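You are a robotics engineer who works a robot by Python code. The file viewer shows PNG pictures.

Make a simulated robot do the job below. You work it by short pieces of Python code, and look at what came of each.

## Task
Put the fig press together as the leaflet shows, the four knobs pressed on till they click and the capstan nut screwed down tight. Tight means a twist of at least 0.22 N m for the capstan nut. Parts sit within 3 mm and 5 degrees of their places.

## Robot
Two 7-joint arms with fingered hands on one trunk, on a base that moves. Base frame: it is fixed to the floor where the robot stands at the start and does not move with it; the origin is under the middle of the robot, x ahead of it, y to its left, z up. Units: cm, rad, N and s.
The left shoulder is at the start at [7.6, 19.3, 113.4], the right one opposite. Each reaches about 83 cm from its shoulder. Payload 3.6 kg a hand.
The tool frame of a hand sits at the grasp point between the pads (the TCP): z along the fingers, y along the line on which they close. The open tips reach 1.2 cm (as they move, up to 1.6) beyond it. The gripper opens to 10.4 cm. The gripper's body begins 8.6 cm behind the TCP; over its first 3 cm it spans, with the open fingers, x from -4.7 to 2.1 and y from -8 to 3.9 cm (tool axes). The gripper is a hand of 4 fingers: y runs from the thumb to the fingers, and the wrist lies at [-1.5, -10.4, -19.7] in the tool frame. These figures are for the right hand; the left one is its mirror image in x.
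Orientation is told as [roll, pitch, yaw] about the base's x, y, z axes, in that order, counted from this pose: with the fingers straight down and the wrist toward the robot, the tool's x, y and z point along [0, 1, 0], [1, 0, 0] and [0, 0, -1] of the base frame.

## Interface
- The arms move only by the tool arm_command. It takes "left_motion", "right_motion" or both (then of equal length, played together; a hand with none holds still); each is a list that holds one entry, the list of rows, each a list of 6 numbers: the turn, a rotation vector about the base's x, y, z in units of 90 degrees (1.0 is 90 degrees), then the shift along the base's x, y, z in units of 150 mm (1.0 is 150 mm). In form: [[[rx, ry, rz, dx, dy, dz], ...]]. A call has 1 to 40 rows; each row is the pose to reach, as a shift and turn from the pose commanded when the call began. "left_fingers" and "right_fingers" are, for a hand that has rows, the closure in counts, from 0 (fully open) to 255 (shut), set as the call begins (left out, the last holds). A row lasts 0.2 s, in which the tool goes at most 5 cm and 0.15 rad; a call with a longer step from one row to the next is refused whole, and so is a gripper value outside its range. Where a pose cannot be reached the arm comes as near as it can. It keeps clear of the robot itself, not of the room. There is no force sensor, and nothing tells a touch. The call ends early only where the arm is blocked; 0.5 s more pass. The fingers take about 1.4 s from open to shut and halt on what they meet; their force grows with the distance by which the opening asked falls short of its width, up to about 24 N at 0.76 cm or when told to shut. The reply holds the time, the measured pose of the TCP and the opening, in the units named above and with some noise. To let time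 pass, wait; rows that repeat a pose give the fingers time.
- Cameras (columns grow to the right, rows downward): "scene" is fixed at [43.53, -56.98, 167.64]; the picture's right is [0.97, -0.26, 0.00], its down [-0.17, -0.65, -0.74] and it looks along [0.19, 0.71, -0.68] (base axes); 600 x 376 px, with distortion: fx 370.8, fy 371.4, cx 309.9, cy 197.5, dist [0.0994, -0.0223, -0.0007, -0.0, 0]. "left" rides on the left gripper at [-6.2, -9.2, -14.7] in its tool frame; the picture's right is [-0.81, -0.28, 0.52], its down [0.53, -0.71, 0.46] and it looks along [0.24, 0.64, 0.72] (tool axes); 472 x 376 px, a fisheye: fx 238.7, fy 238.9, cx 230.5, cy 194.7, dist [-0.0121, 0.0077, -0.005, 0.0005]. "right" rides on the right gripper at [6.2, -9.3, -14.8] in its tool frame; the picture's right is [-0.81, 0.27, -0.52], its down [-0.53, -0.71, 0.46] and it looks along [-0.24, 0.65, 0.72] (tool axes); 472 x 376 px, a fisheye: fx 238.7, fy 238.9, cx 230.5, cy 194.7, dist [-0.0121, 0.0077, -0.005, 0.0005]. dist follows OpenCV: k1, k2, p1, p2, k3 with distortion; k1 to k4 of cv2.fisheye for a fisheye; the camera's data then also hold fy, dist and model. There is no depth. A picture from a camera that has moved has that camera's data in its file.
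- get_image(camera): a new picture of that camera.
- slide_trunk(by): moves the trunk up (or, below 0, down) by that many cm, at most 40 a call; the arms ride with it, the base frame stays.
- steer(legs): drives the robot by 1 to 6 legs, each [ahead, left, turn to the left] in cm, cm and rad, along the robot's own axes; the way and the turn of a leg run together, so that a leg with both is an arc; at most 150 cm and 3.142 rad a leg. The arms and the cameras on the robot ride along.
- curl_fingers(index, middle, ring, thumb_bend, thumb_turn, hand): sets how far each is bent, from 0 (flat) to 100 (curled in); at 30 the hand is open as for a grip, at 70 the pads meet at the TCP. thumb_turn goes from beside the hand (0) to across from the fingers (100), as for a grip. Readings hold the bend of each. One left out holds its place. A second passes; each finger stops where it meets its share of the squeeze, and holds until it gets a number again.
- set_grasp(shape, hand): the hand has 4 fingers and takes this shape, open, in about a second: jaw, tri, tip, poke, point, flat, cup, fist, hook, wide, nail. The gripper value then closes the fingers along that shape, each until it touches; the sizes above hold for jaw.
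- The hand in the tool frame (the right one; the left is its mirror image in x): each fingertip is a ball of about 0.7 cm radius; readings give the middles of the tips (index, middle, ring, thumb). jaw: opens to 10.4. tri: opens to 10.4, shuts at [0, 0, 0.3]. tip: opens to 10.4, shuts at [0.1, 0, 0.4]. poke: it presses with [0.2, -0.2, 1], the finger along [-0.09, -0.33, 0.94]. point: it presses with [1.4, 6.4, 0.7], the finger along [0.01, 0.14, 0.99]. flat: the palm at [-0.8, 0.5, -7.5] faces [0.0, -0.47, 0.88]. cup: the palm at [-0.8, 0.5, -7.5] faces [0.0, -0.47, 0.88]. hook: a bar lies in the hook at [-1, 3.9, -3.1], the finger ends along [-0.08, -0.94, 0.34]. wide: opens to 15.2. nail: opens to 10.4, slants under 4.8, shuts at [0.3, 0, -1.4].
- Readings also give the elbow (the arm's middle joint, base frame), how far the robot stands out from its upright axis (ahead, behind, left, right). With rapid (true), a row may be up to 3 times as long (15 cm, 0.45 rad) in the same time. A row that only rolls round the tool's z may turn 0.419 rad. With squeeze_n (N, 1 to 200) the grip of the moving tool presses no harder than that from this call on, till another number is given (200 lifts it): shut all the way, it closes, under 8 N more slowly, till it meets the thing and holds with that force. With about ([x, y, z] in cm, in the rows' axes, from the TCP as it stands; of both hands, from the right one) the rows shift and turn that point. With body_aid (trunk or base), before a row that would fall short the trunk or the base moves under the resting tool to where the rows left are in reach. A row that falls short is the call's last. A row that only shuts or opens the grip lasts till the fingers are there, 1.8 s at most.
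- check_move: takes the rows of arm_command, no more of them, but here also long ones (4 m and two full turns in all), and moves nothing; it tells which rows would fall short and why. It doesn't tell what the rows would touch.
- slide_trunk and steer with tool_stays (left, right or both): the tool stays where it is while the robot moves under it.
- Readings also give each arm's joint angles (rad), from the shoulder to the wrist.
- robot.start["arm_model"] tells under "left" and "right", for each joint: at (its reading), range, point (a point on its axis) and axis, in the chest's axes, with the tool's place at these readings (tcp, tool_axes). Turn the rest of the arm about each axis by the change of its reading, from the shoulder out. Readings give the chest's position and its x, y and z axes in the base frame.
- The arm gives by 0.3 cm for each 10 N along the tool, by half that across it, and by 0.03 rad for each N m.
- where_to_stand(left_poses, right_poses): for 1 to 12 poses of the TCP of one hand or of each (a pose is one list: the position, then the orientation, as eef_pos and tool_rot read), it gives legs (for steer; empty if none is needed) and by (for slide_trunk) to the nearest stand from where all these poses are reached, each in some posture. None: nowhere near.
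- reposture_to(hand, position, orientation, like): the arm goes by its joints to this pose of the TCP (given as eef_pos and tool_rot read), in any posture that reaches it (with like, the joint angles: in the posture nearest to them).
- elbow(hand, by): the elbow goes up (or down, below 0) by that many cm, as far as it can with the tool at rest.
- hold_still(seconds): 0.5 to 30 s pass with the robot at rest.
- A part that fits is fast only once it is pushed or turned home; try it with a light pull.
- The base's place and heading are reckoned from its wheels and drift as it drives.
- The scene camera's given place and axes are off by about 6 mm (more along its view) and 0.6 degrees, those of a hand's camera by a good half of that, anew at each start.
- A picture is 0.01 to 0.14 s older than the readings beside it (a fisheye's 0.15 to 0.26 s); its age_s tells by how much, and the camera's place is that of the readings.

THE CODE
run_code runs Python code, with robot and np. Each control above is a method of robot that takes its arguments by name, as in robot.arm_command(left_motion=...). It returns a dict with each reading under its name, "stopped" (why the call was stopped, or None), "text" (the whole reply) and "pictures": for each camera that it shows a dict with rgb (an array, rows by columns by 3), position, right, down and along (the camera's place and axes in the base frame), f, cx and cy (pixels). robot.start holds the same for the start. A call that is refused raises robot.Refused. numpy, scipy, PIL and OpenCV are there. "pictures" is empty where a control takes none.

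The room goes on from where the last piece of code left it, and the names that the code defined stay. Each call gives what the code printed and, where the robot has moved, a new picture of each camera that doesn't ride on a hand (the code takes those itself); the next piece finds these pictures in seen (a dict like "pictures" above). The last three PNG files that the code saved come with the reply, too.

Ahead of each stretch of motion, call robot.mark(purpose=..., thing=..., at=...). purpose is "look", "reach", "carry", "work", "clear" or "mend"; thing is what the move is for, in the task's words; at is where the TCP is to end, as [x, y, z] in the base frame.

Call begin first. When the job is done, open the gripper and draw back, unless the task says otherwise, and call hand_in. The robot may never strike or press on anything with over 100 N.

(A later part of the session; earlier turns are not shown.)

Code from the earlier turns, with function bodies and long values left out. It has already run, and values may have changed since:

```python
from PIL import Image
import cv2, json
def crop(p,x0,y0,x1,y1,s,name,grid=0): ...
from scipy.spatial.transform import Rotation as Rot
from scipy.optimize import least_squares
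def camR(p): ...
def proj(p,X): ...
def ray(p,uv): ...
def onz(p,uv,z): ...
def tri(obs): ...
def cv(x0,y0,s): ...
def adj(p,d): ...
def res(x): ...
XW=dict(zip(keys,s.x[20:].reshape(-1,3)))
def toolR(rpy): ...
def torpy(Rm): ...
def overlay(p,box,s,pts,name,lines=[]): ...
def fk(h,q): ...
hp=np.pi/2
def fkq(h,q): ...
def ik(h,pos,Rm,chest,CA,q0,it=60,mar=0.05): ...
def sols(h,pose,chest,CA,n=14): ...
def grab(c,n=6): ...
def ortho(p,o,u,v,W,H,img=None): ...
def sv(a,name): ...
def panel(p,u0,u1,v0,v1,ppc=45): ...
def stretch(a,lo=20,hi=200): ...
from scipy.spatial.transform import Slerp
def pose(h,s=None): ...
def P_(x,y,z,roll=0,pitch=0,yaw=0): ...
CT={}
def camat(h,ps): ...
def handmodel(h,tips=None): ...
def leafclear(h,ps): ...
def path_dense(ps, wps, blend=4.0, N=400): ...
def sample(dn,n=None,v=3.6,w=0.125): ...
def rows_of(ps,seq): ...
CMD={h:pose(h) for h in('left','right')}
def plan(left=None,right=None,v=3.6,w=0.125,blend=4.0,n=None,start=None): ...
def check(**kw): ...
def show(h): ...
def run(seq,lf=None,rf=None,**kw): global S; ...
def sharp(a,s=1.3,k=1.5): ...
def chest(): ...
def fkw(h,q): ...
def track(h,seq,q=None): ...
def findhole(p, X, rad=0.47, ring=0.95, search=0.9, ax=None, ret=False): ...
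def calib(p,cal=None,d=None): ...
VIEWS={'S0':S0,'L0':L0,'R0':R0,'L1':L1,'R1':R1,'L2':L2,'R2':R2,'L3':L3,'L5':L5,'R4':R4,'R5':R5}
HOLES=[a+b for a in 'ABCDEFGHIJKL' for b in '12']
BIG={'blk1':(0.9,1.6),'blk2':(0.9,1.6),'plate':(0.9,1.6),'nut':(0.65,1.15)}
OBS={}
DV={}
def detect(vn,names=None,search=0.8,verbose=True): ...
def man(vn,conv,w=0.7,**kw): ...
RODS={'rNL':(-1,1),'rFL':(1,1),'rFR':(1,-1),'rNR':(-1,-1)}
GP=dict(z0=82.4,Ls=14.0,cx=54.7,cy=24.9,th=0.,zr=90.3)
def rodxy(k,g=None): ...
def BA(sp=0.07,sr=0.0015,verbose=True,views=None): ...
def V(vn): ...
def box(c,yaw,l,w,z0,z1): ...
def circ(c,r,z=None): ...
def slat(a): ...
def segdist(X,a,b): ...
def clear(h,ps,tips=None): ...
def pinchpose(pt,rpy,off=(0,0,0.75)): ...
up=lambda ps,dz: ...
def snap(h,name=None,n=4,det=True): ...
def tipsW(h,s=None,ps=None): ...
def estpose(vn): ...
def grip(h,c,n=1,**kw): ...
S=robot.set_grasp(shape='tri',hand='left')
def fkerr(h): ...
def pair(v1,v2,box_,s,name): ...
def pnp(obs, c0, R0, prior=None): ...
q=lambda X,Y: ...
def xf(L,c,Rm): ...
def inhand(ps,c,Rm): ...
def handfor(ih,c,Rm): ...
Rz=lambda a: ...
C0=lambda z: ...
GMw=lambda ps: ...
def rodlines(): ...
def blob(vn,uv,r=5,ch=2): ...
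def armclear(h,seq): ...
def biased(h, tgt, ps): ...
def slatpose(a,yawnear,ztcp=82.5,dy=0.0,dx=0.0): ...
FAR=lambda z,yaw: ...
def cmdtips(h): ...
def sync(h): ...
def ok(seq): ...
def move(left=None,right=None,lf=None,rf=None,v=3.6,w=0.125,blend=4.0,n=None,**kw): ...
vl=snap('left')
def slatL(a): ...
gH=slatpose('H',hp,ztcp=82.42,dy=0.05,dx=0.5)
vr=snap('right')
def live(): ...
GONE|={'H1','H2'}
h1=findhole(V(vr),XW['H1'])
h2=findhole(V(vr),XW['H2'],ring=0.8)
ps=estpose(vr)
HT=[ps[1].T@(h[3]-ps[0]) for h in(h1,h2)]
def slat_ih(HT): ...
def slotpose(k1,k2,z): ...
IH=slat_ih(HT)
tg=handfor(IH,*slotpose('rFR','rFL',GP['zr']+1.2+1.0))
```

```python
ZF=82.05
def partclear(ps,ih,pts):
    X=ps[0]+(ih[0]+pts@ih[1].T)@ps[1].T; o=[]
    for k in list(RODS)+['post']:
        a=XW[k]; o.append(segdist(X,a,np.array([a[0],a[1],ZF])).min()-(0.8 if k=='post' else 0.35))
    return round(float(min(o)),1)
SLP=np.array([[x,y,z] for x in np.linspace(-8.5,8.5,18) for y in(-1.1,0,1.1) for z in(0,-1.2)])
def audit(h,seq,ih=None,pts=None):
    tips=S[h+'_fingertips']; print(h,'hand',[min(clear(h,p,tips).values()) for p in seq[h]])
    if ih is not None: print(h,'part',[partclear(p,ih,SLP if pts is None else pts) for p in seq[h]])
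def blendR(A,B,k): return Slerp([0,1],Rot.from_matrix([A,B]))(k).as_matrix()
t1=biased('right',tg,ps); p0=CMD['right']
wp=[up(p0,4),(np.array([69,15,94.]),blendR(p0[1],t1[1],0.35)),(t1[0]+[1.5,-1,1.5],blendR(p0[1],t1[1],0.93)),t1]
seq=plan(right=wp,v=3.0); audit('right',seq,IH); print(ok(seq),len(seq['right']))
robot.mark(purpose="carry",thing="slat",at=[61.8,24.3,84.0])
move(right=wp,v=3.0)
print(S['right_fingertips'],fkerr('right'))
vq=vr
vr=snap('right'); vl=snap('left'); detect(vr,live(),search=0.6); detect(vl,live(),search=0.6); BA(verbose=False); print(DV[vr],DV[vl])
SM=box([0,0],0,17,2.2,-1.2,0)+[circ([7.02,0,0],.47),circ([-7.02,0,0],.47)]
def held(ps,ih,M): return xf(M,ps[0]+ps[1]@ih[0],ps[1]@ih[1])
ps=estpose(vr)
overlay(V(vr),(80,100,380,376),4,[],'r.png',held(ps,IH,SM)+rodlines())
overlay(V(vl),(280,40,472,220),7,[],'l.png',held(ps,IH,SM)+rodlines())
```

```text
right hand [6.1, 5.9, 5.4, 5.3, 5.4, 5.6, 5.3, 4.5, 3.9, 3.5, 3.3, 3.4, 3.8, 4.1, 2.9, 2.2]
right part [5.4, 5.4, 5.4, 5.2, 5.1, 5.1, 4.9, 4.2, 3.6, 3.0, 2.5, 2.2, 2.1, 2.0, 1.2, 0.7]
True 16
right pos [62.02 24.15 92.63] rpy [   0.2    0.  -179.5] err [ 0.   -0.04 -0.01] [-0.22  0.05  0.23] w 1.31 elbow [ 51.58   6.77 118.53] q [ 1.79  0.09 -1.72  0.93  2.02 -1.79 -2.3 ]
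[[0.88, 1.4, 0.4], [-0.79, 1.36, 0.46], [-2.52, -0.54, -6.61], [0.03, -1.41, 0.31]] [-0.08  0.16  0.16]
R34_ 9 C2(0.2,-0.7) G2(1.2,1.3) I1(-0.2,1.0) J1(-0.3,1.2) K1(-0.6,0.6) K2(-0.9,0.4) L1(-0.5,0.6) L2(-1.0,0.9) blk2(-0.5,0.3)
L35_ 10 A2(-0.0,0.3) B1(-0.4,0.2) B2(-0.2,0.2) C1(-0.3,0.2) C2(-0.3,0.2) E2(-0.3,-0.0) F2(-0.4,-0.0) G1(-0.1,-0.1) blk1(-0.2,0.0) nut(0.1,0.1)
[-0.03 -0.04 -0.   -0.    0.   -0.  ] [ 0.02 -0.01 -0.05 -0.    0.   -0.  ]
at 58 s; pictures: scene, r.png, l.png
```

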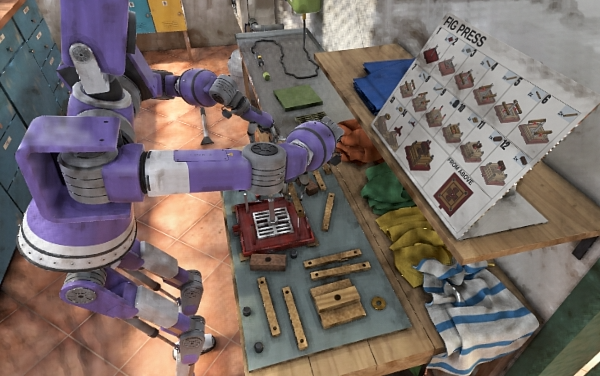

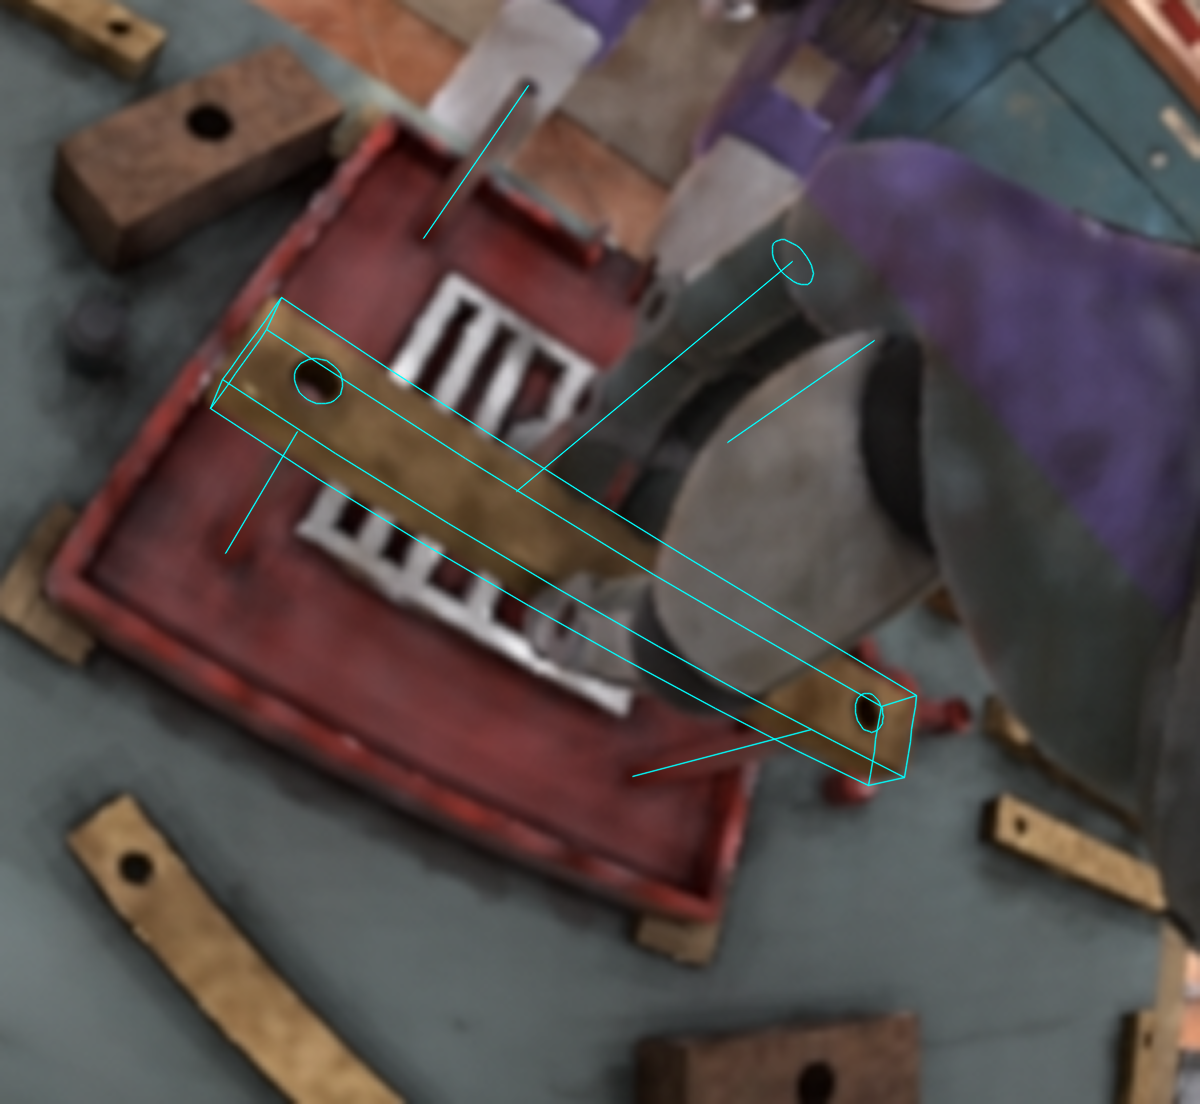

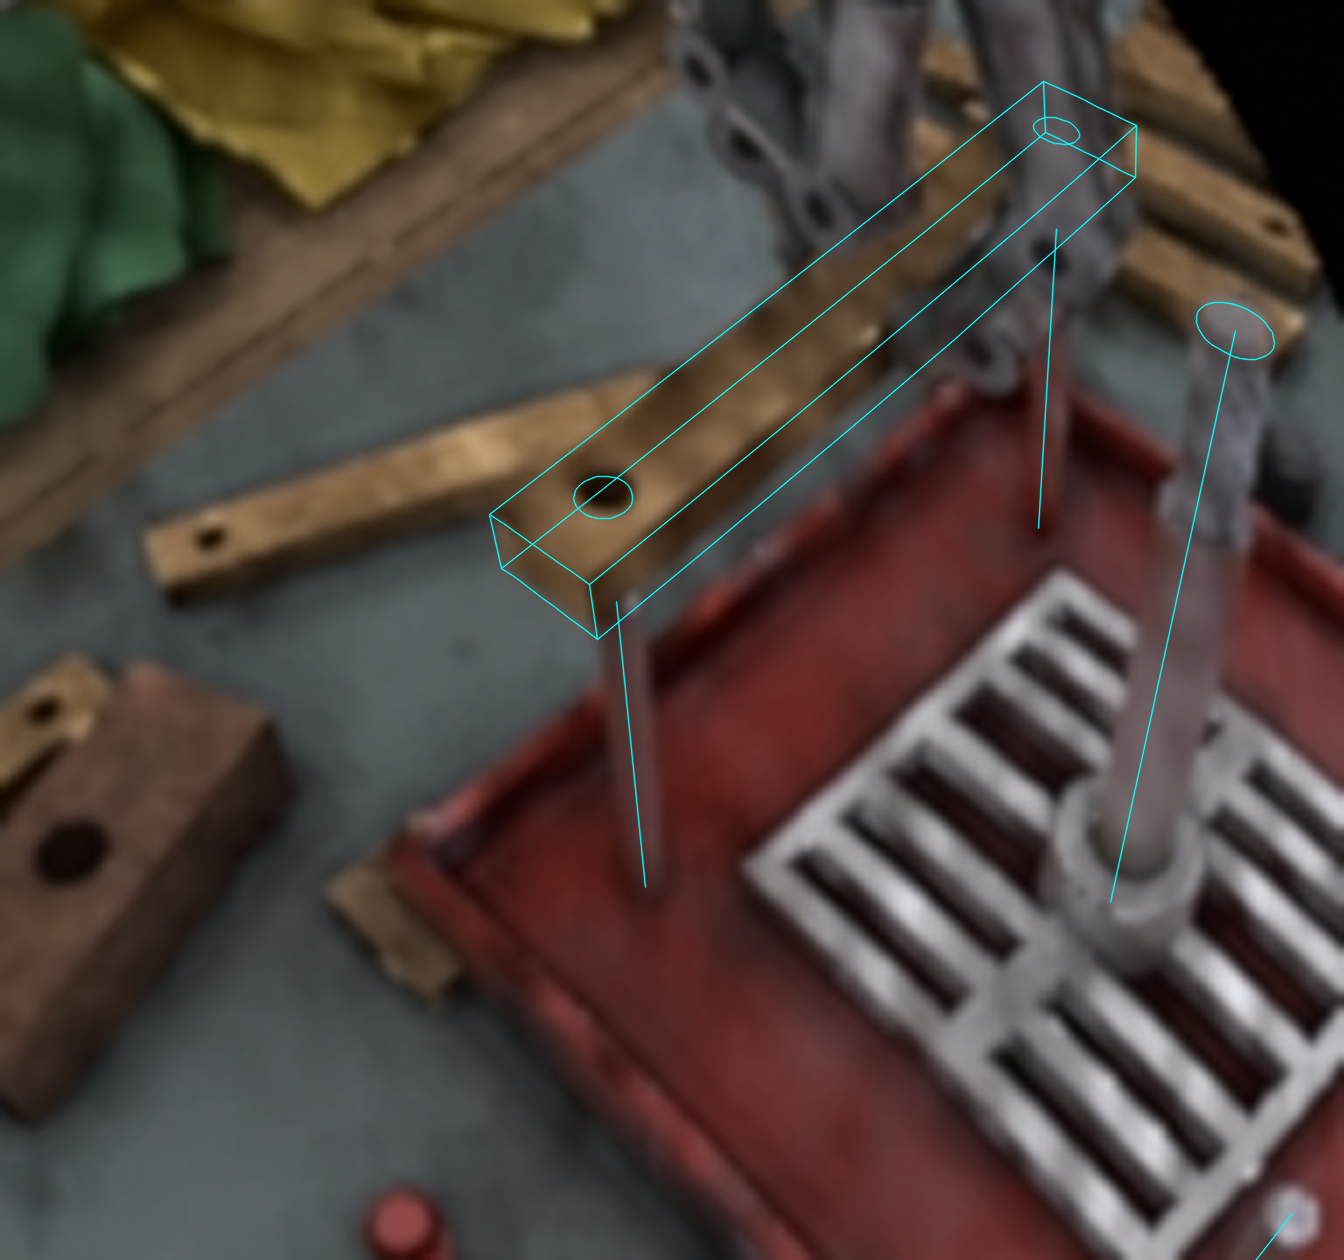

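```python
def strip(p,xy,z0,z1,half=1.4,st_=0.025):
    X=np.array([xy[0],xy[1],(z0+z1)/2]); v=X-p['position']; n=np.array([v[1],-v[0],0]); n/=np.linalg.norm(n)
    g=np.arange(-half,half+1e-6,st_); zs=np.arange(z1,z0,-st_*2)
    Pp=np.array([xy[0],xy[1],0])+g[None,:,None]*n+zs[:,None,None]*np.array([0,0,1.])
    m=proj(p,Pp.reshape(-1,3)).reshape(len(zs),len(g),2).astype(np.float32)
    return cv2.remap(p['f32'].astype(np.float32),m[...,0],m[...,1],cv2.INTER_CUBIC),g,zs,n,m
def rodobs(vn,k,z0,z1,r=None,sr=0.3):
    p=V(vn); r=r or (0.78 if k=='post' else 0.35); xy=XW[k]
    im,g,zs,n,m=strip(p,xy,z0,z1)
    if m.min()<2 or m[...,0].max()>p['f32'].shape[1]-3 or m[...,1].max()>p['f32'].shape[0]-3: return None
    G=np.linalg.norm(np.gradient(np.log(np.clip(im,0,None)+15),axis=1),axis=2)/0.025; G=np.median(G,axis=0)
    ds=np.arange(-sr,sr+1e-6,0.01); best=None
    for rr in(r-0.04,r,r+0.04):
        sc=np.sqrt(np.interp(ds-rr,g,G)*np.interp(ds+rr,g,G)); i=sc.argmax()
        if best is None or sc[i]>best[0]: best=(sc[i],ds[i],rr,sc[i]/np.median(G))
    X=np.array([xy[0],xy[1],(z0+z1)/2])+best[1]*n
    return dict(k=k,z=(z0+z1)/2,uv=proj(p,X)[0],d=best[1],r=best[2],sc=best[0],rel=best[3],n=n)
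def strips(vns,name,ks=None,z0=None):
    out=[]
    for vn in vns:
        row=[]
        for k in ks or list(RODS)+['post']:
            im,g,zs,n,m=strip(V(vn),XW[k],ZF-0.5,ZF+14.3); im=np.clip(im*1.5,0,255).astype(np.uint8).copy(); im=cv2.resize(im,None,fx=2,fy=2)
            r=0.78 if k=='post' else 0.35
            for d in(-r,r):
                x=int((d+1.4)/0.025*2+1); im[::12,x]=(0,255,255); im[1::12,x]=(0,255,255)
            for z in range(83,96,2):
                y=int((ZF+14.3-z)/0.05*2); cv2.putText(im,str(z),(0,y+4),0,0.4,(255,255,0),1)
            cv2.putText(im,vn+k,(30,14),0,0.5,(255,255,0),1); row.append(im)
        out.append(np.hstack(row))
    Image.fromarray(np.vstack(out)).save(name)
strips([vr,vl],'st.png')
for v_ in(vr,vl):
    for k in list(RODS)+['post']:
        o=[rodobs(v_,k,z,z+2) for z in(83,85,87)]
        print(v_,k,[(round(float(a['d']),2),round(a['r'],2),round(float(a['sc']),1),round(float(a['rel']),1)) if a else None for a in o])
```

```text
R34_ rNL [(-0.3, 0.39, 0.4, 1.8), (0.17, 0.35, 0.2, 1.2), (-0.3, 0.39, 0.4, 1.4)]
R34_ rFL [(-0.04, 0.39, 1.0, 2.0), (-0.01, 0.39, 1.8, 2.5), (-0.04, 0.39, 1.6, 2.1)]
R34_ rFR [(0.07, 0.39, 0.7, 1.5), (0.04, 0.39, 1.1, 2.0), (0.08, 0.39, 0.8, 1.4)]
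R34_ rNR [(-0.03, 0.35, 0.8, 1.5), (0.02, 0.39, 3.3, 4.1), (0.03, 0.35, 1.7, 3.6)]
R34_ post [(-0.06, 0.74, 0.7, 1.8), (-0.04, 0.74, 1.1, 1.6), (-0.24, 0.82, 1.3, 2.3)]
L35_ rNL [(0.04, 0.39, 1.2, 2.6), (-0.01, 0.39, 0.7, 1.4), None]
L35_ rFL [(0.05, 0.35, 2.4, 5.6), (-0.03, 0.39, 2.7, 4.5), (0.01, 0.39, 3.9, 5.1)]
L35_ rFR [(-0.01, 0.39, 1.4, 2.4), (-0.01, 0.39, 3.1, 3.4), (0.04, 0.39, 0.9, 1.4)]
L35_ rNR [None, None, None]
L35_ post [(0.07, 0.82, 2.1, 2.4), (0.0, 0.82, 1.8, 2.9), (0.0, 0.82, 2.4, 4.2)]
at 58 s; pictures: st.png
```

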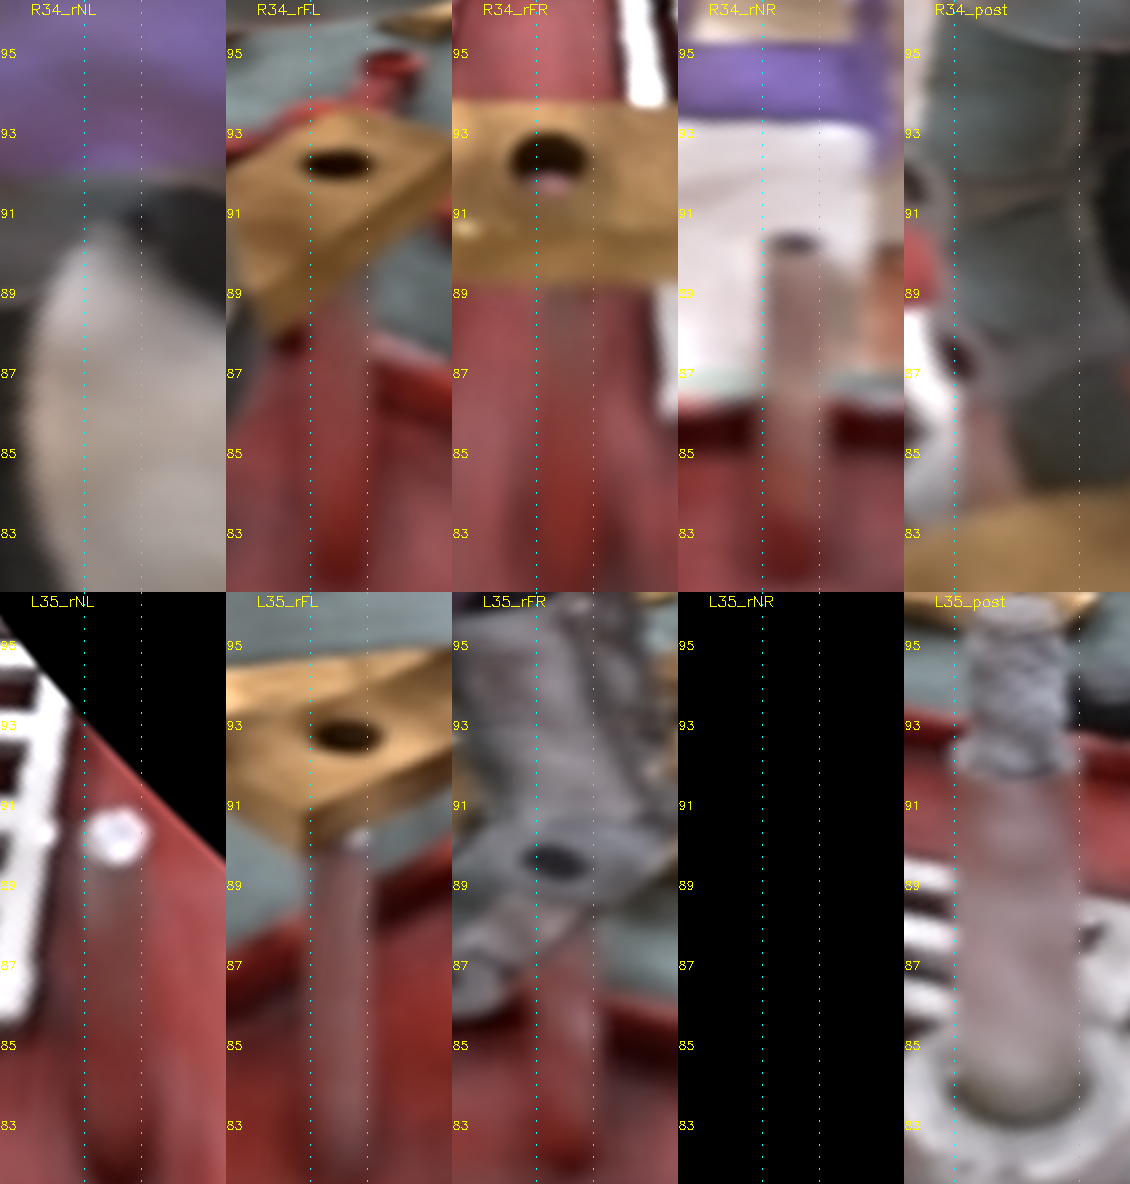

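```python
RR=0.39
def seglist(zlo):
    out=[]; z=zlo
    while z<GP['zr']-1.6: out.append((z,min(z+2,GP['zr']-0.5))); z+=1.8
    return out
def occluded(p,X,spheres):
    v=X-p['position']; D=np.linalg.norm(v); v/=D; d=spheres[:,:3]-p['position']; t=d@v
    return bool(((t>0)&(t<D)&(np.linalg.norm(d-t[:,None]*v,axis=1)<spheres[:,3]+0.4)).any())
def occluders(extra=()):
    o=[]
    for h in('left','right'):
        sp=handmodel(h,S[h+'_fingertips'])[[0,1,2]+list(range(5,37))]; t,Rm=pose(h); o.append(np.c_[t+sp[:,:3]@Rm.T,sp[:,3]])
    for X in extra: o.append(np.c_[X,np.full(len(X),0.35)])
    return np.vstack(o)
PLACED=[]   # point clouds of parts already in the press
def rodlist(vn,occ,zlo):
    p=V(vn); out=[]
    for k in list(RODS)+['post']:
        segs=seglist(zlo) if k!='post' else [(z,z+2) for z in np.arange(max(zlo,84.6),89.6,1.8)]
        for z0,z1 in segs:
            if any(occluded(p,np.array([*XW[k][:2],z]),occ) for z in(z0,z1)): continue
            a=rodobs(vn,k,z0,z1,r=0.8 if k=='post' else RR,sr=0.25)
            if a and a['rel']>1.5 and a['sc']>0.8 and abs(a['d'])<0.24: out.append(a)
    return out
def localfit(h,vns,ih=None,zlo=83.0,marks=((7.02,0,0),(-7.02,0,0)),rad=(0.47,0.85),pts=None,prior=(0.3,0.3,0.08,0.03,0.012,0.05),verbose=True,extraobs=()):
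    # vns[0] is the holding hand's view
    for v_ in vns:
        if v_ not in DV: DV[v_]=np.zeros(6)
    for it in range(2):
        ps=estpose(vns[0]); ex=list(PLACED)
        if ih is not None: ex.append(ps[0]+(ih[0]+(SLP if pts is None else pts)@ih[1].T)@ps[1].T)
        occ=occluders(ex); rods={}; hobs=list(extraobs)
        for v_ in vns:
            OBS[v_]={}; detect(v_,[k for k in live() if not occluded(V(v_),XW[k]+[0,0,0.6],occ)],search=0.6 if it==0 else 0.3,verbose=False); rods[v_]=rodlist(v_,occ,zlo)
            if ih is not None:
                Rw=ps[1]@ih[1]
                for m in marks:
                    X=ps[0]+ps[1]@(ih[0]+ih[1]@m); p=V(v_); vv=X-p['position']
                    if v_!=vns[0] and (occluded(p,X,occluders()) or -vv[2]/np.linalg.norm(vv)<0.3): continue
                    r=findhole(p,X,*rad,search=0.7,ax=(Rw[:,0],Rw[:,1]))
                    if r and r[1]>0.78 and r[2]>25: hobs.append((v_,np.array(m,float),r[0],0.3))
        lite={v_:{k:w for k,w in VIEWS[v_].items() if k not in('rgb','f32')} for v_ in vns}; n=len(vns)
        ih0=ih if it==0 else ih0
        def part(x):
            d=x[:6]; p=lite[vns[0]]; pos=p['position']+d[:3]; Rc=camR(p)@cv2.Rodrigues(d[3:])[0].T; Rm=Rc.T@CT[h][1]; t=pos-Rm@CT[h][0]
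            i2=(ih0[0]+ih0[1]@x[6*n:6*n+3],ih0[1]@cv2.Rodrigues(x[6*n+3:])[0]); return i2,t+Rm@i2[0],Rm@i2[1]
        def f(x):
            r=[]; cm={}
            for i,v_ in enumerate(vns):
                d=x[6*i:6*i+6]; p=cm[v_]=calib(lite[v_],d=d); r.append(d/[.1,.1,.1,.002,.002,.002])
                if OBS[v_]: r.append(((proj(p,[XW[k] for k in OBS[v_]])-[o[0] for o in OBS[v_].values()])/0.45).ravel())
                for a in rods[v_]:
                    v=ray(p,a['uv'])[0]; nn=np.array([v[1],-v[0]])/np.hypot(v[0],v[1]); r.append([((p['position']-XW[a['k']])[:2]@nn)/0.04])
            if ih is not None:
                _,c,Rw=part(x); r.append(x[6*n:]/prior)
                for v_,m,uv,w in hobs: r.append((proj(cm[v_],c+Rw@m)[0]-uv)/w)
            return np.concatenate(r)
        o=least_squares(f,np.r_[np.ravel([DV[v_] for v_ in vns]),np.zeros(6 if ih is not None else 0)],loss='soft_l1',f_scale=1.5,x_scale=np.tile([.1,.1,.1,.003,.003,.003],n+(ih is not None)))
        for i,v_ in enumerate(vns): DV[v_]=o.x[6*i:6*i+6]
        if ih is not None: ih,c,Rw=part(o.x)
    if verbose:
        for v_ in vns: print(v_,'holes',len(OBS[v_]),'rods',' '.join(f"{a['k']}{a['d']:+.2f}" for a in rods[v_]),'d',DV[v_]*[1,1,1,57.3,57.3,57.3])
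        print('rms %.2f'%np.sqrt((o.fun**2).mean()),'held obs',[(v_,float(m[0])) for v_,m,_,_ in hobs], 'in-hand change',o.x[6*n:]*[1,1,1,57.3,57.3,57.3] if ih is not None else '')
    return (ih,c,Rw) if ih is not None else None
def report(c,Rw,k1,k2):
    for m,k in(((7.02,0,-1.2),k1),((-7.02,0,-1.2),k2)): print(' hole bottom - rod tip',k,c+Rw@m-rodxy(k))
    print(' slat rpy',Rot.from_matrix(Rw).as_euler('xyz',degrees=True))
IH2,c,Rw=localfit('right',[vr,vl],IH); report(c,Rw,'rFR','rFL')
```

```text
R34_ holes 8 rods rFL-0.02 rFL+0.03 rFR+0.04 rNR+0.04 rNR-0.02 rNR+0.00 d [-0.02 -0.1   0.02  0.05  0.03 -0.22]
L35_ holes 10 rods rNL+0.08 rNL-0.01 rFL+0.05 rFL-0.02 rFR-0.01 rFR+0.03 post-0.06 post+0.00 post-0.02 d [ 0.   -0.01 -0.09  0.02 -0.04 -0.03]
rms 0.55 held obs [('R34_', 7.02), ('R34_', -7.02), ('L35_', -7.02)] in-hand change [ 0.05  0.03 -0.    0.    0.02 -0.08]
 hole bottom - rod tip rFR [ 0.1  -0.24  0.99]
 hole bottom - rod tip rFL [ 0.16 -0.22  0.99]
 slat rpy [  0.01  -0.01 -90.34]
at 58 s; pictures: none, as the robot has not moved
```

```python
def align(h,vns,ih,k1,k2,gap):
    ps=estpose(vns[0]); return biased(h,handfor(ih,*slotpose(k1,k2,GP['zr']+1.2+gap)),ps)
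def both(h):
    o='left' if h=='right' else 'right'; return [snap(h),snap(o)]
t=align('right',[vr,vl],IH2,'rFR','rFL',0.3); print(t[0]-CMD['right'][0])
move(right=t,n=2)
vns=both('right'); DV[vns[0]]=DV[vr].copy(); DV[vns[1]]=DV[vl].copy()
IH3,c,Rw=localfit('right',vns,IH2); report(c,Rw,'rFR','rFL')
strips(vns,'st.png',['rFR','rFL'])
```

```text
[-0.13  0.23 -0.69]
right pos [61.88 24.53 91.94] rpy [   0.2    0.  -179.6] err [-0.01  0.11 -0.01] [-0.23  0.03 -0.11] w 1.31 elbow [ 51.24   7.1  118.32] q [ 1.77  0.08 -1.72  0.91  2.01 -1.78 -2.31]
R36_ holes 8 rods rFL-0.03 rNR+0.06 rNR+0.00 rNR+0.03 rNR+0.00 d [ 0.09  0.07  0.17  0.09  0.04 -0.04]
L37_ holes 10 rods rNL+0.08 rNL+0.00 rNL-0.01 rFL+0.00 rFL-0.05 rFR+0.01 rFR+0.00 post-0.05 post+0.00 post+0.03 d [ 0.01 -0.02 -0.13  0.04  0.   -0.01]
rms 0.55 held obs [('R36_', 7.02), ('R36_', -7.02), ('L37_', -7.02)] in-hand change [-0.01  0.01 -0.01 -0.   -0.06 -0.1 ]
 hole bottom - rod tip rFR [0.04 0.07 0.42]
 hole bottom - rod tip rFL [0.09 0.09 0.42]
 slat rpy [ -0.01   0.03 -90.3 ]
at 59 s; pictures: scene, st.png
```

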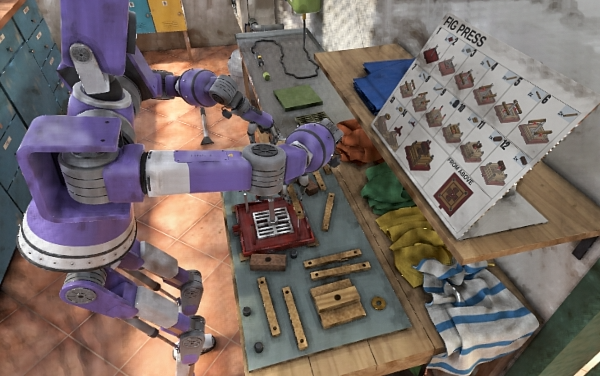

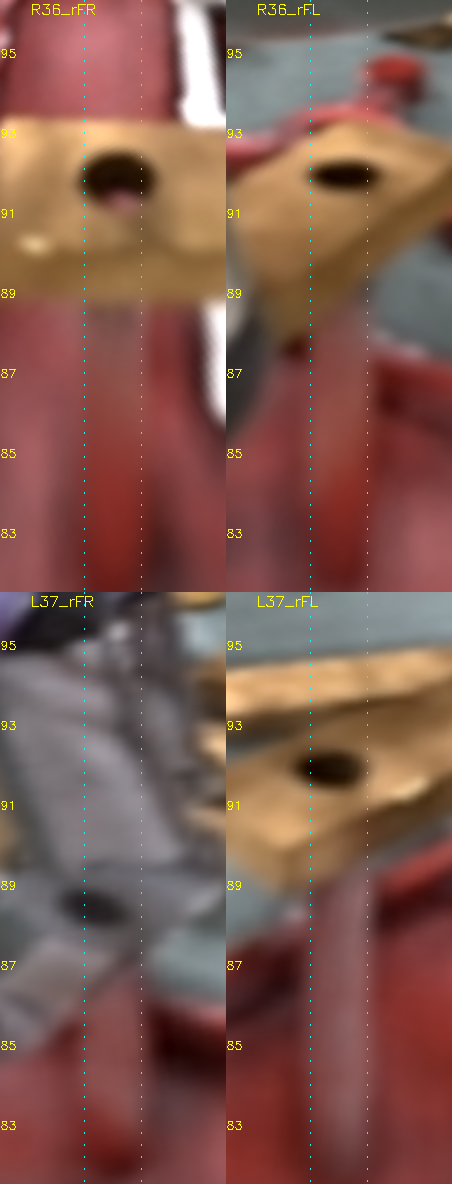

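```python
t=align('right',vns,IH3,'rFR','rFL',0.15); print(t[0]-CMD['right'][0])
move(right=[t,up(t,-1.6)],v=0.6,blend=0.1)
print(S['right_fingertips'],fkerr('right'))
pv=vns; vns=both('right'); DV[vns[1]]=DV[pv[1]].copy()
IH4,c,Rw=localfit('right',vns,IH3,prior=(0.3,0.3,0.3,0.03,0.05,0.05)); report(c,Rw,'rFR','rFL')
ps=estpose(vns[0])
overlay(V(vns[0]),(80,100,380,376),3,[],'r.png',held(ps,IH3,SM)+rodlines())
overlay(V(vns[1]),(280,40,472,220),5,[],'l.png',held(ps,IH3,SM)+rodlines())
```

```text
[-0.06 -0.08 -0.27]
right pos [61.83 24.36 90.01] rpy [   0.2    0.1 -179. ] err [ 0.01  0.02 -0.07] [-0.2  -0.02  0.22] w 1.33 elbow [ 51.17   7.37 117.19] q [ 1.74  0.07 -1.72  0.88  1.98 -1.77 -2.34]
[[0.88, 1.4, 0.4], [-0.79, 1.36, 0.46], [-2.52, -0.54, -6.61], [0.03, -1.41, 0.31]] [-0.09  0.16  0.09]
R38_ holes 8 rods rFR-0.02 rNR-0.06 rNR-0.01 rNR+0.00 rNR+0.02 d [-0.03 -0.01 -0.02 -0.03  0.02  0.02]
L39_ holes 11 rods rNL+0.09 rNL-0.03 rNL-0.01 rFL-0.03 post-0.01 post+0.00 post+0.03 d [ 0.03 -0.02 -0.1   0.01  0.04 -0.02]
rms 0.47 held obs [('R38_', -7.02)] in-hand change [-0.01  0.    0.01  0.    0.08 -0.02]
 hole bottom - rod tip rFR [ 0.02 -0.01 -1.58]
 hole bottom - rod tip rFL [-0.05  0.01 -1.56]
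 slat rpy [  0.07   0.08 -89.84]
at 60 s; pictures: scene, r.png, l.png
```

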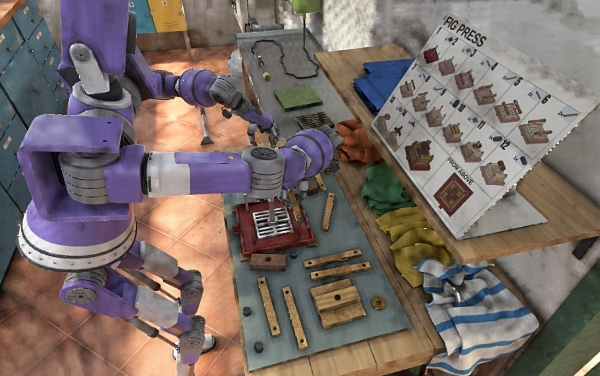

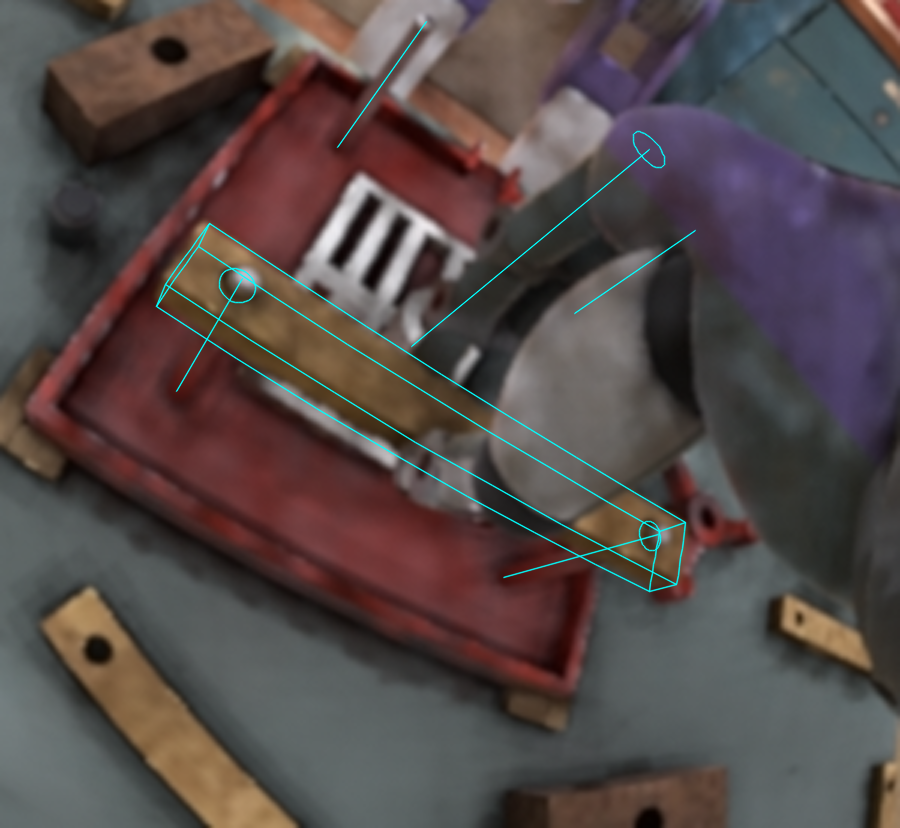

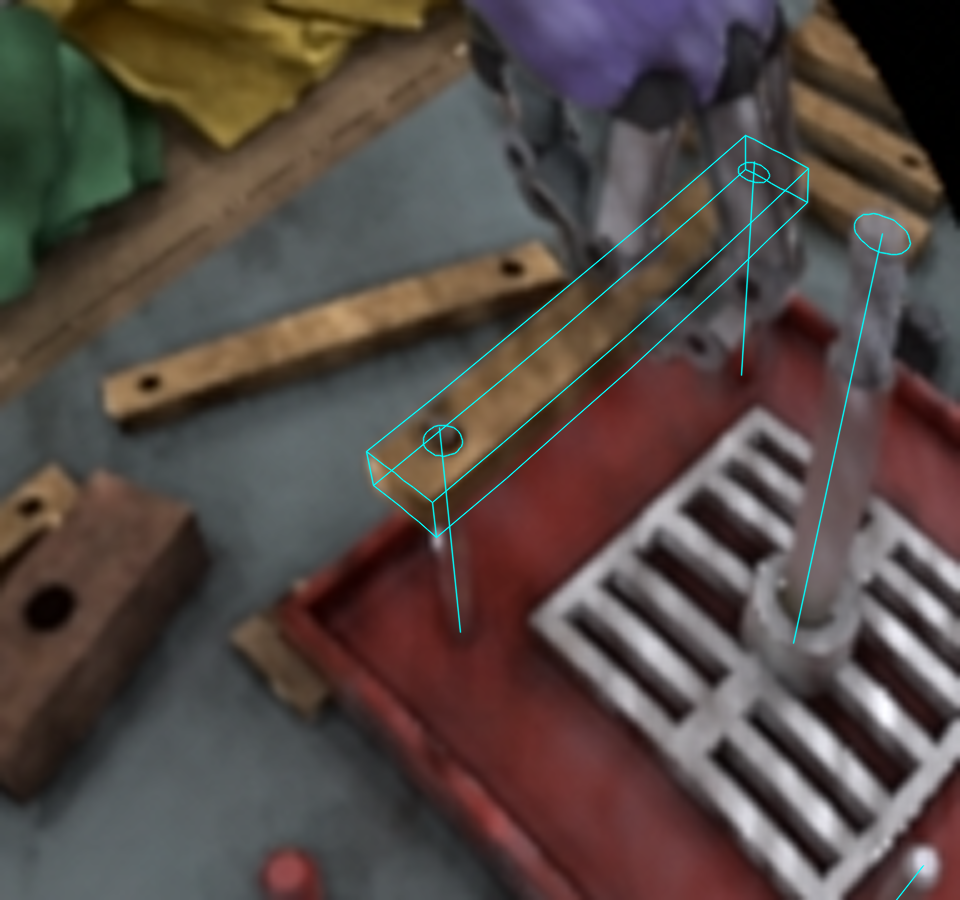

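```python
t=CMD['right']; move(right=(np.array([t[0][0],t[0][1],84.05]),t[1]),v=1.6)
print(S['right_fingertips'],fkerr('right'))
robot.mark(purpose="clear",thing="slat",at=[66,20,94])
grip('right',184)
print(S['right_fingertips'],S['time_s'])
gI=slatpose('I',hp,ztcp=82.45,dy=0.0,dx=0.5); t=CMD['right']
wp=[up(t,9.5),(np.array([66,17,96.]),blendR(t[1],gI[1],0.5)),up(gI,11)]
seq=plan(right=wp); audit('right',seq)
move(right=wp,rf=174)
vns=both('right'); localfit('right',vns)
c,Rw=slotpose('rFR','rFL',ZF+1.2)
overlay(V(vns[0]),(60,0,330,240),5,[],'r.png',xf(SM,c,Rw)+rodlines())
overlay(V(vns[1]),(280,40,472,240),6,[],'l.png',xf(SM,c,Rw)+rodlines())
```

```text
right pos [61.76 24.41 84.12] rpy [   0.1   -0.1 -179.2] err [-0.06  0.07  0.07] [-0.14  0.1   0.1 ] w 1.33 elbow [ 50.03  10.45 113.38] q [ 1.62 -0.02 -1.74  0.66  1.9  -1.74 -2.47]
[[0.86, 1.46, 0.34], [-0.79, 1.36, 0.46], [-2.52, -0.54, -6.61], [0.03, -1.41, 0.31]] [-0.11  0.25  0.22]
right pos [61.85 24.42 84.12] rpy [   0.1   -0.1 -179.2] err [0.03 0.08 0.07] [-0.14  0.1   0.1 ] w 3.49 elbow [ 50.27  10.41 113.79] q [ 1.62 -0.03 -1.74  0.65  1.9  -1.74 -2.48]
[[0.8, 2.62, 0.37], [-0.88, 2.47, 0.3], [-2.51, -0.7, -5.59], [0.04, -2.32, 0.41]] 62.9
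right hand [1.5, 1.5, 1.6, 2.6, 3.7, 3.9, 3.7, 3.9, 4.1, 4.3, 4.6, 5.1, 5.9, 7.0, 8.2, 9.0, 9.5]
right pos [68.46  6.8  93.6 ] rpy [ 0.2  0.1 91. ] err [ 0.06 -0.03  0.15] [-0.12  0.17 -0.13] w 3.35 elbow [ 43.63 -13.86 119.06] q [ 1.75  0.81 -1.6   1.28  2.13 -1.14 -1.32]
R40_ holes 4 rods rNL+0.09 rFL-0.19 rFR-0.18 rNR-0.18 rNR-0.07 d [ 0.06 -0.07  0.02 -0.07  0.04 -0.15]
L41_ holes 11 rods rNL+0.13 rNL+0.01 rNL-0.01 rFL-0.01 rFL-0.05 rFL+0.00 rFL+0.02 rFR-0.03 rFR-0.01 rFR+0.03 rFR+0.04 post-0.05 post-0.02 post-0.04 d [ 0.02 -0.01 -0.1  -0.    0.03 -0.  ]
rms 1.59 held obs [] in-hand change
at 67 s; pictures: scene, r.png, l.png
```

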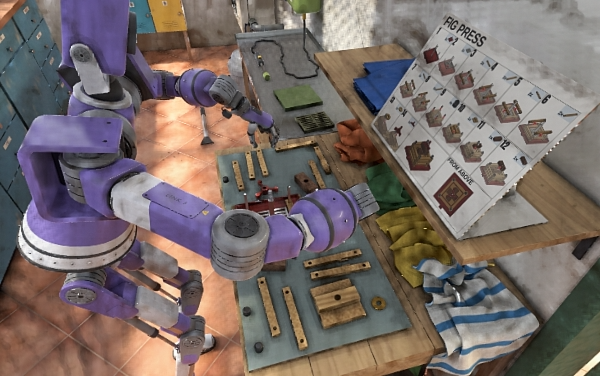

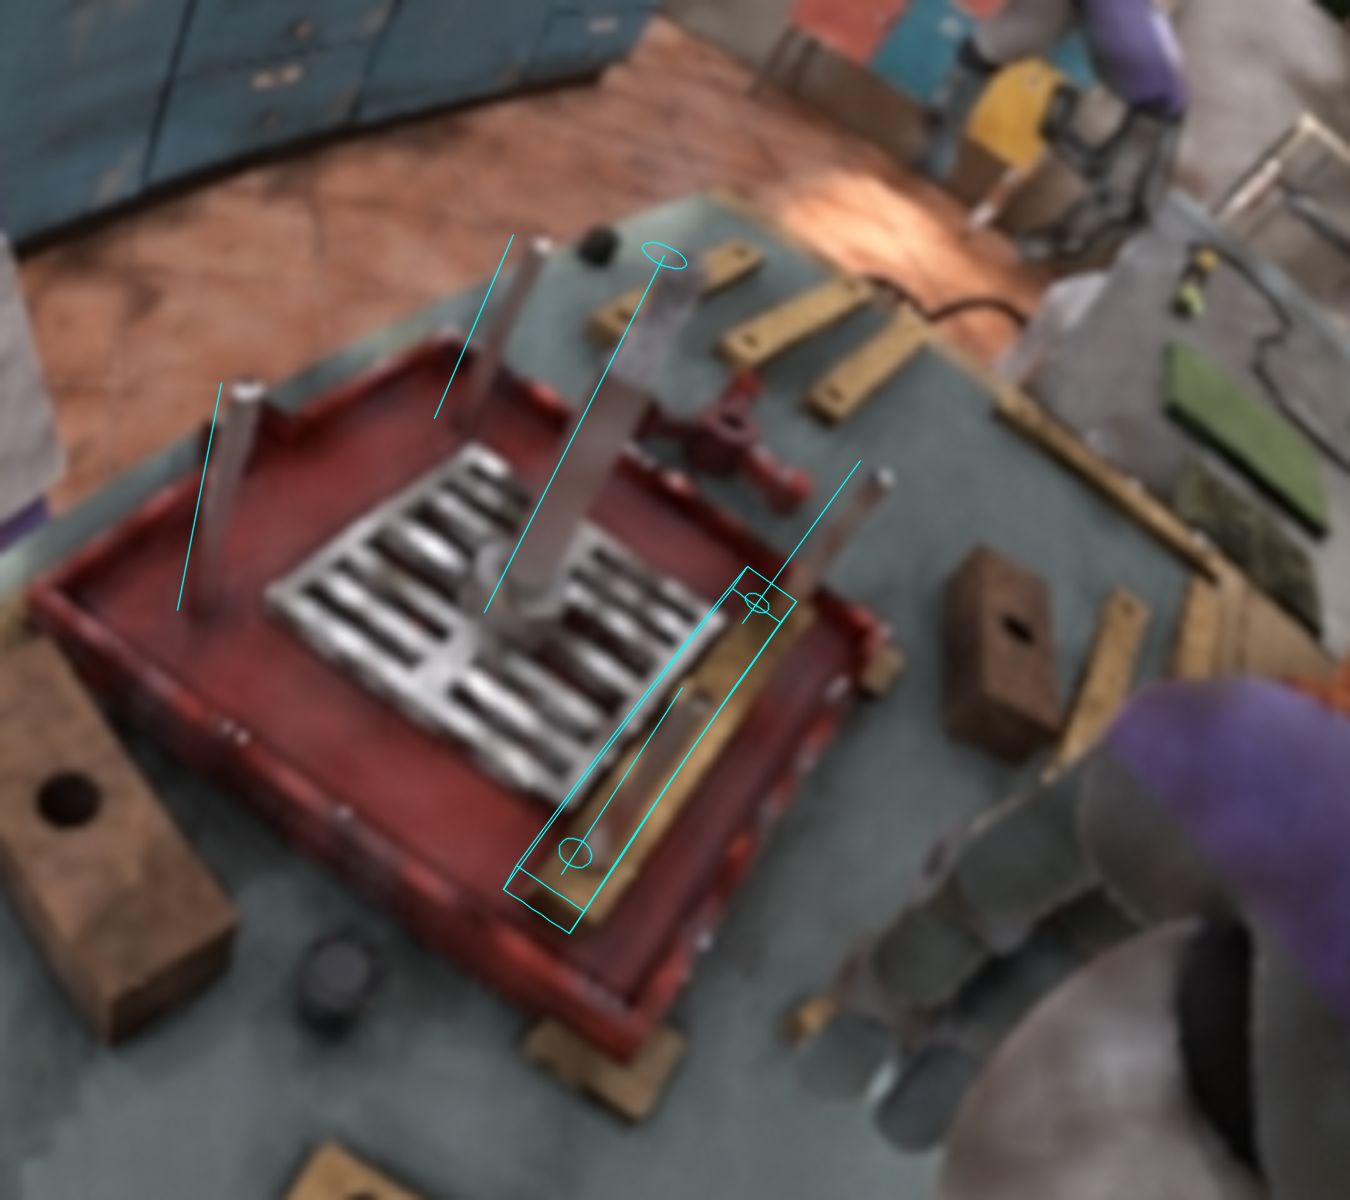

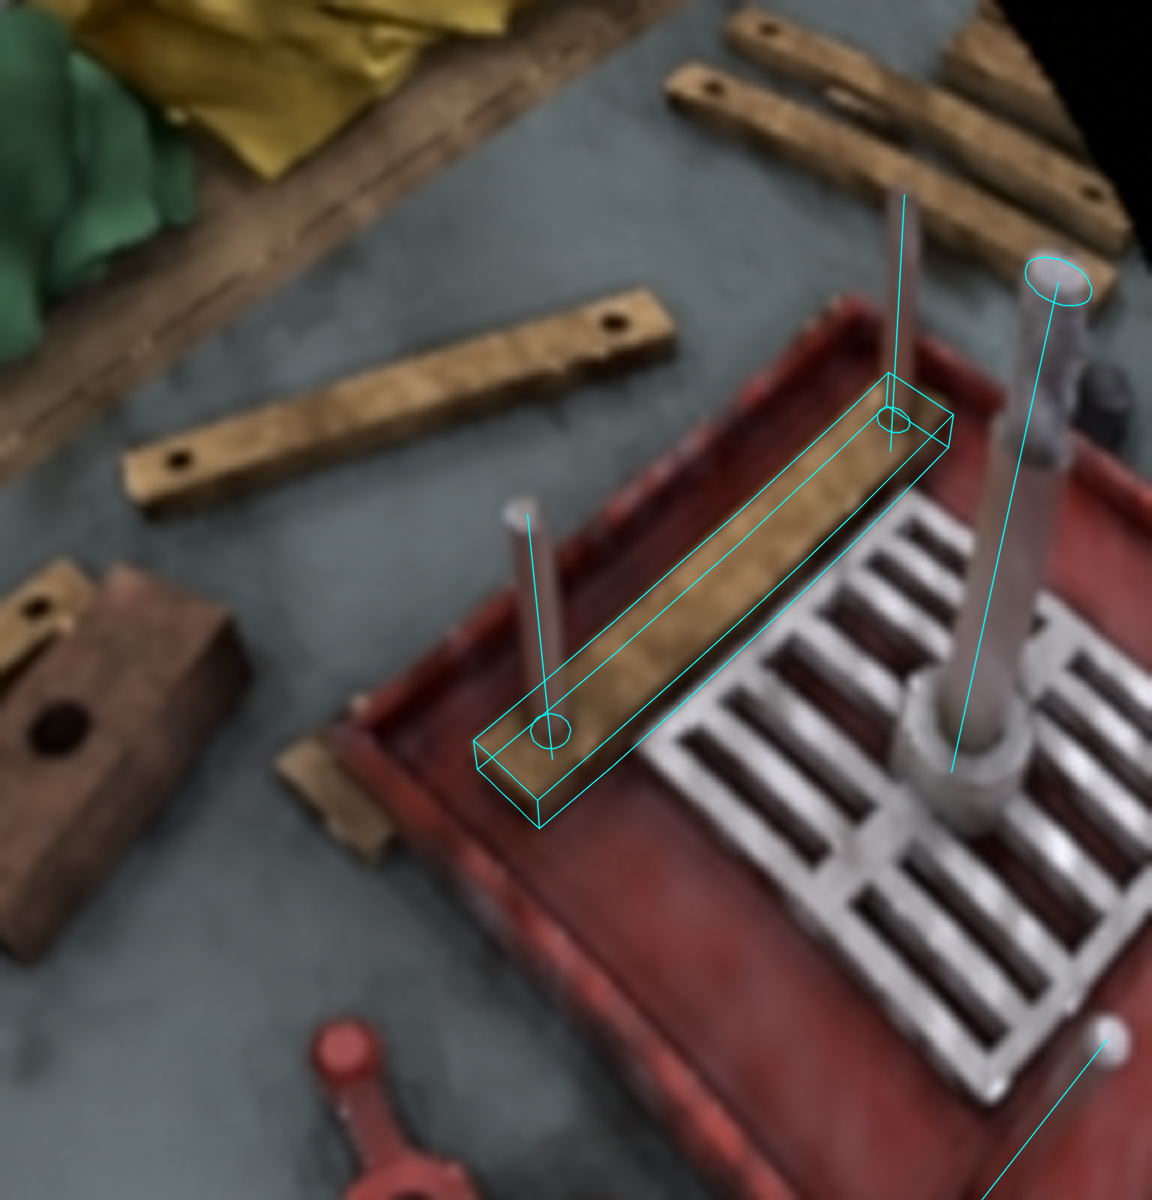

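```python
import time
def both(h,wait=0.45):
    time.sleep(wait); o='left' if h=='right' else 'right'; return [snap(h),snap(o)]
def slatcloud(k1,k2,z):
    c,Rw=slotpose(k1,k2,z); return c+SLP@Rw.T
PLACED.append(slatcloud('rFR','rFL',ZF+1.2))
OBS.pop(vns[0]); vns=both('right'); localfit('right',vns)
BIAS={}
for v_ in vns:
    h=VIEWS[v_]['cam']; e=estpose(v_); BIAS[h]=e[1].T@(e[0]-CMD[h][0]); print(h,'bias in tool',BIAS[h],np.degrees(Rot.from_matrix(e[1]@CMD[h][1].T).as_rotvec()))
def debias(h,ps): return (ps[0]-ps[1]@BIAS[h],ps[1])
def pick_slat(h,a,yawnear,dx=0.6,dy=0.0,via=(),other=None,ztcp=82.42,opening=174):
    g=debias(h,slatpose(a,yawnear,ztcp=ztcp,dx=dx*(1 if h=='right' else -1),dy=dy))
    robot.mark(purpose="reach",thing="slat",at=g[0].tolist())
    kw={h:list(via)+[up(g,4.5),up(g,1.5)]}; seq=plan(**kw,blend=3)
    seq[h]+=[up(g,0.6),g,g]
    if not ok(seq): raise RuntimeError('reach')
    run(seq,**{h[0]+'f':opening}); print(' tips',S[h+'_fingertips'])
    grip(h,255,n=3); print(' tips',S[h+'_fingertips'])
    GONE.update({a+'1',a+'2'})
    time.sleep(0.3); vn=snap(h); localfit(h,[vn]); p=V(vn); ps=estpose(vn)
    hs=[findhole(p,XW[a+k],ring=0.8) for k in '12']; print(' holes',[(np.round(x[3]-XW[a+k],2),round(x[1],2)) if x else None for x,k in zip(hs,'12')])
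    overlay(p,(80,100,380,376),3,[(x,'') for x in tipsW(h,ps=ps)],'p.png',slatL(a))
    HT=sorted([ps[1].T@(x[3]-ps[0]) for x in hs],key=lambda t:-t[0]); print(' in tool',HT,np.linalg.norm(HT[0]-HT[1]),'est-cmd',ps[0]-CMD[h][0])
    return slat_ih(HT),vn
IH,vq=pick_slat('left','C',0)
```

```text
R42_ holes 5 rods rNL-0.09 rFR-0.22 rNR-0.20 rNR-0.10 d [ 0.05  0.02  0.   -0.03  0.   -0.01]
L43_ holes 11 rods rNL+0.10 rNL+0.01 rNL-0.04 rFL-0.05 rFL+0.00 rFL+0.02 rFR-0.01 rFR+0.00 rFR+0.04 post-0.05 post-0.02 post-0.04 d [ 0.02 -0.01 -0.1  -0.    0.02 -0.  ]
rms 1.75 held obs [] in-hand change 
right bias in tool [ 0.06  0.25 -0.16] [-0.07  0.25 -0.05]
left bias in tool [0.01 0.08 0.09] [-0.26  0.34 -0.03]
left pos [56.83 58.14 82.42] rpy [-0.2  0.2 -0.5] err [-0.1   0.05 -0.09] [-0.23  0.23 -0.27] w 3.45 elbow [ 21.92  73.46 109.61] q [ 0.27  1.15 -0.38  2.04  0.52 -0.86  0.79]
 tips [[-0.89, 2.49, 0.35], [0.86, 2.4, 0.32], [2.53, -0.68, -5.62], [-0.01, -2.36, 0.27]]
left pos [56.83 58.15 82.46] rpy [-0.2  0.2 -0.5] err [-0.1   0.06 -0.05] [-0.23  0.23 -0.27] w 1.31 elbow [ 21.92  73.46 109.61] q [ 0.27  1.15 -0.38  2.04  0.52 -0.86  0.79]
 tips [[-0.79, 1.39, 0.47], [0.98, 1.38, 0.4], [2.55, -0.61, -6.41], [0.0, -1.53, 0.33]]
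L44_ holes 7 rods rFL+0.03 rFL-0.01 d [-0.01  0.07 -0.11 -0.05 -0.04  0.06]
rms 0.50 held obs [] in-hand change 
 holes [(array([-0.5 ,  0.15,  0.  ]), 0.98), (array([0.1 , 0.06, 0.  ]), 0.97)]
 in tool [array([ 7.71, -0.5 ,  0.08]), array([-6.39,  0.22,  0.14])] 14.118422294735153 est-cmd [ 0.02  0.06 -0.1 ]
at 70 s; pictures: scene, p.png
```

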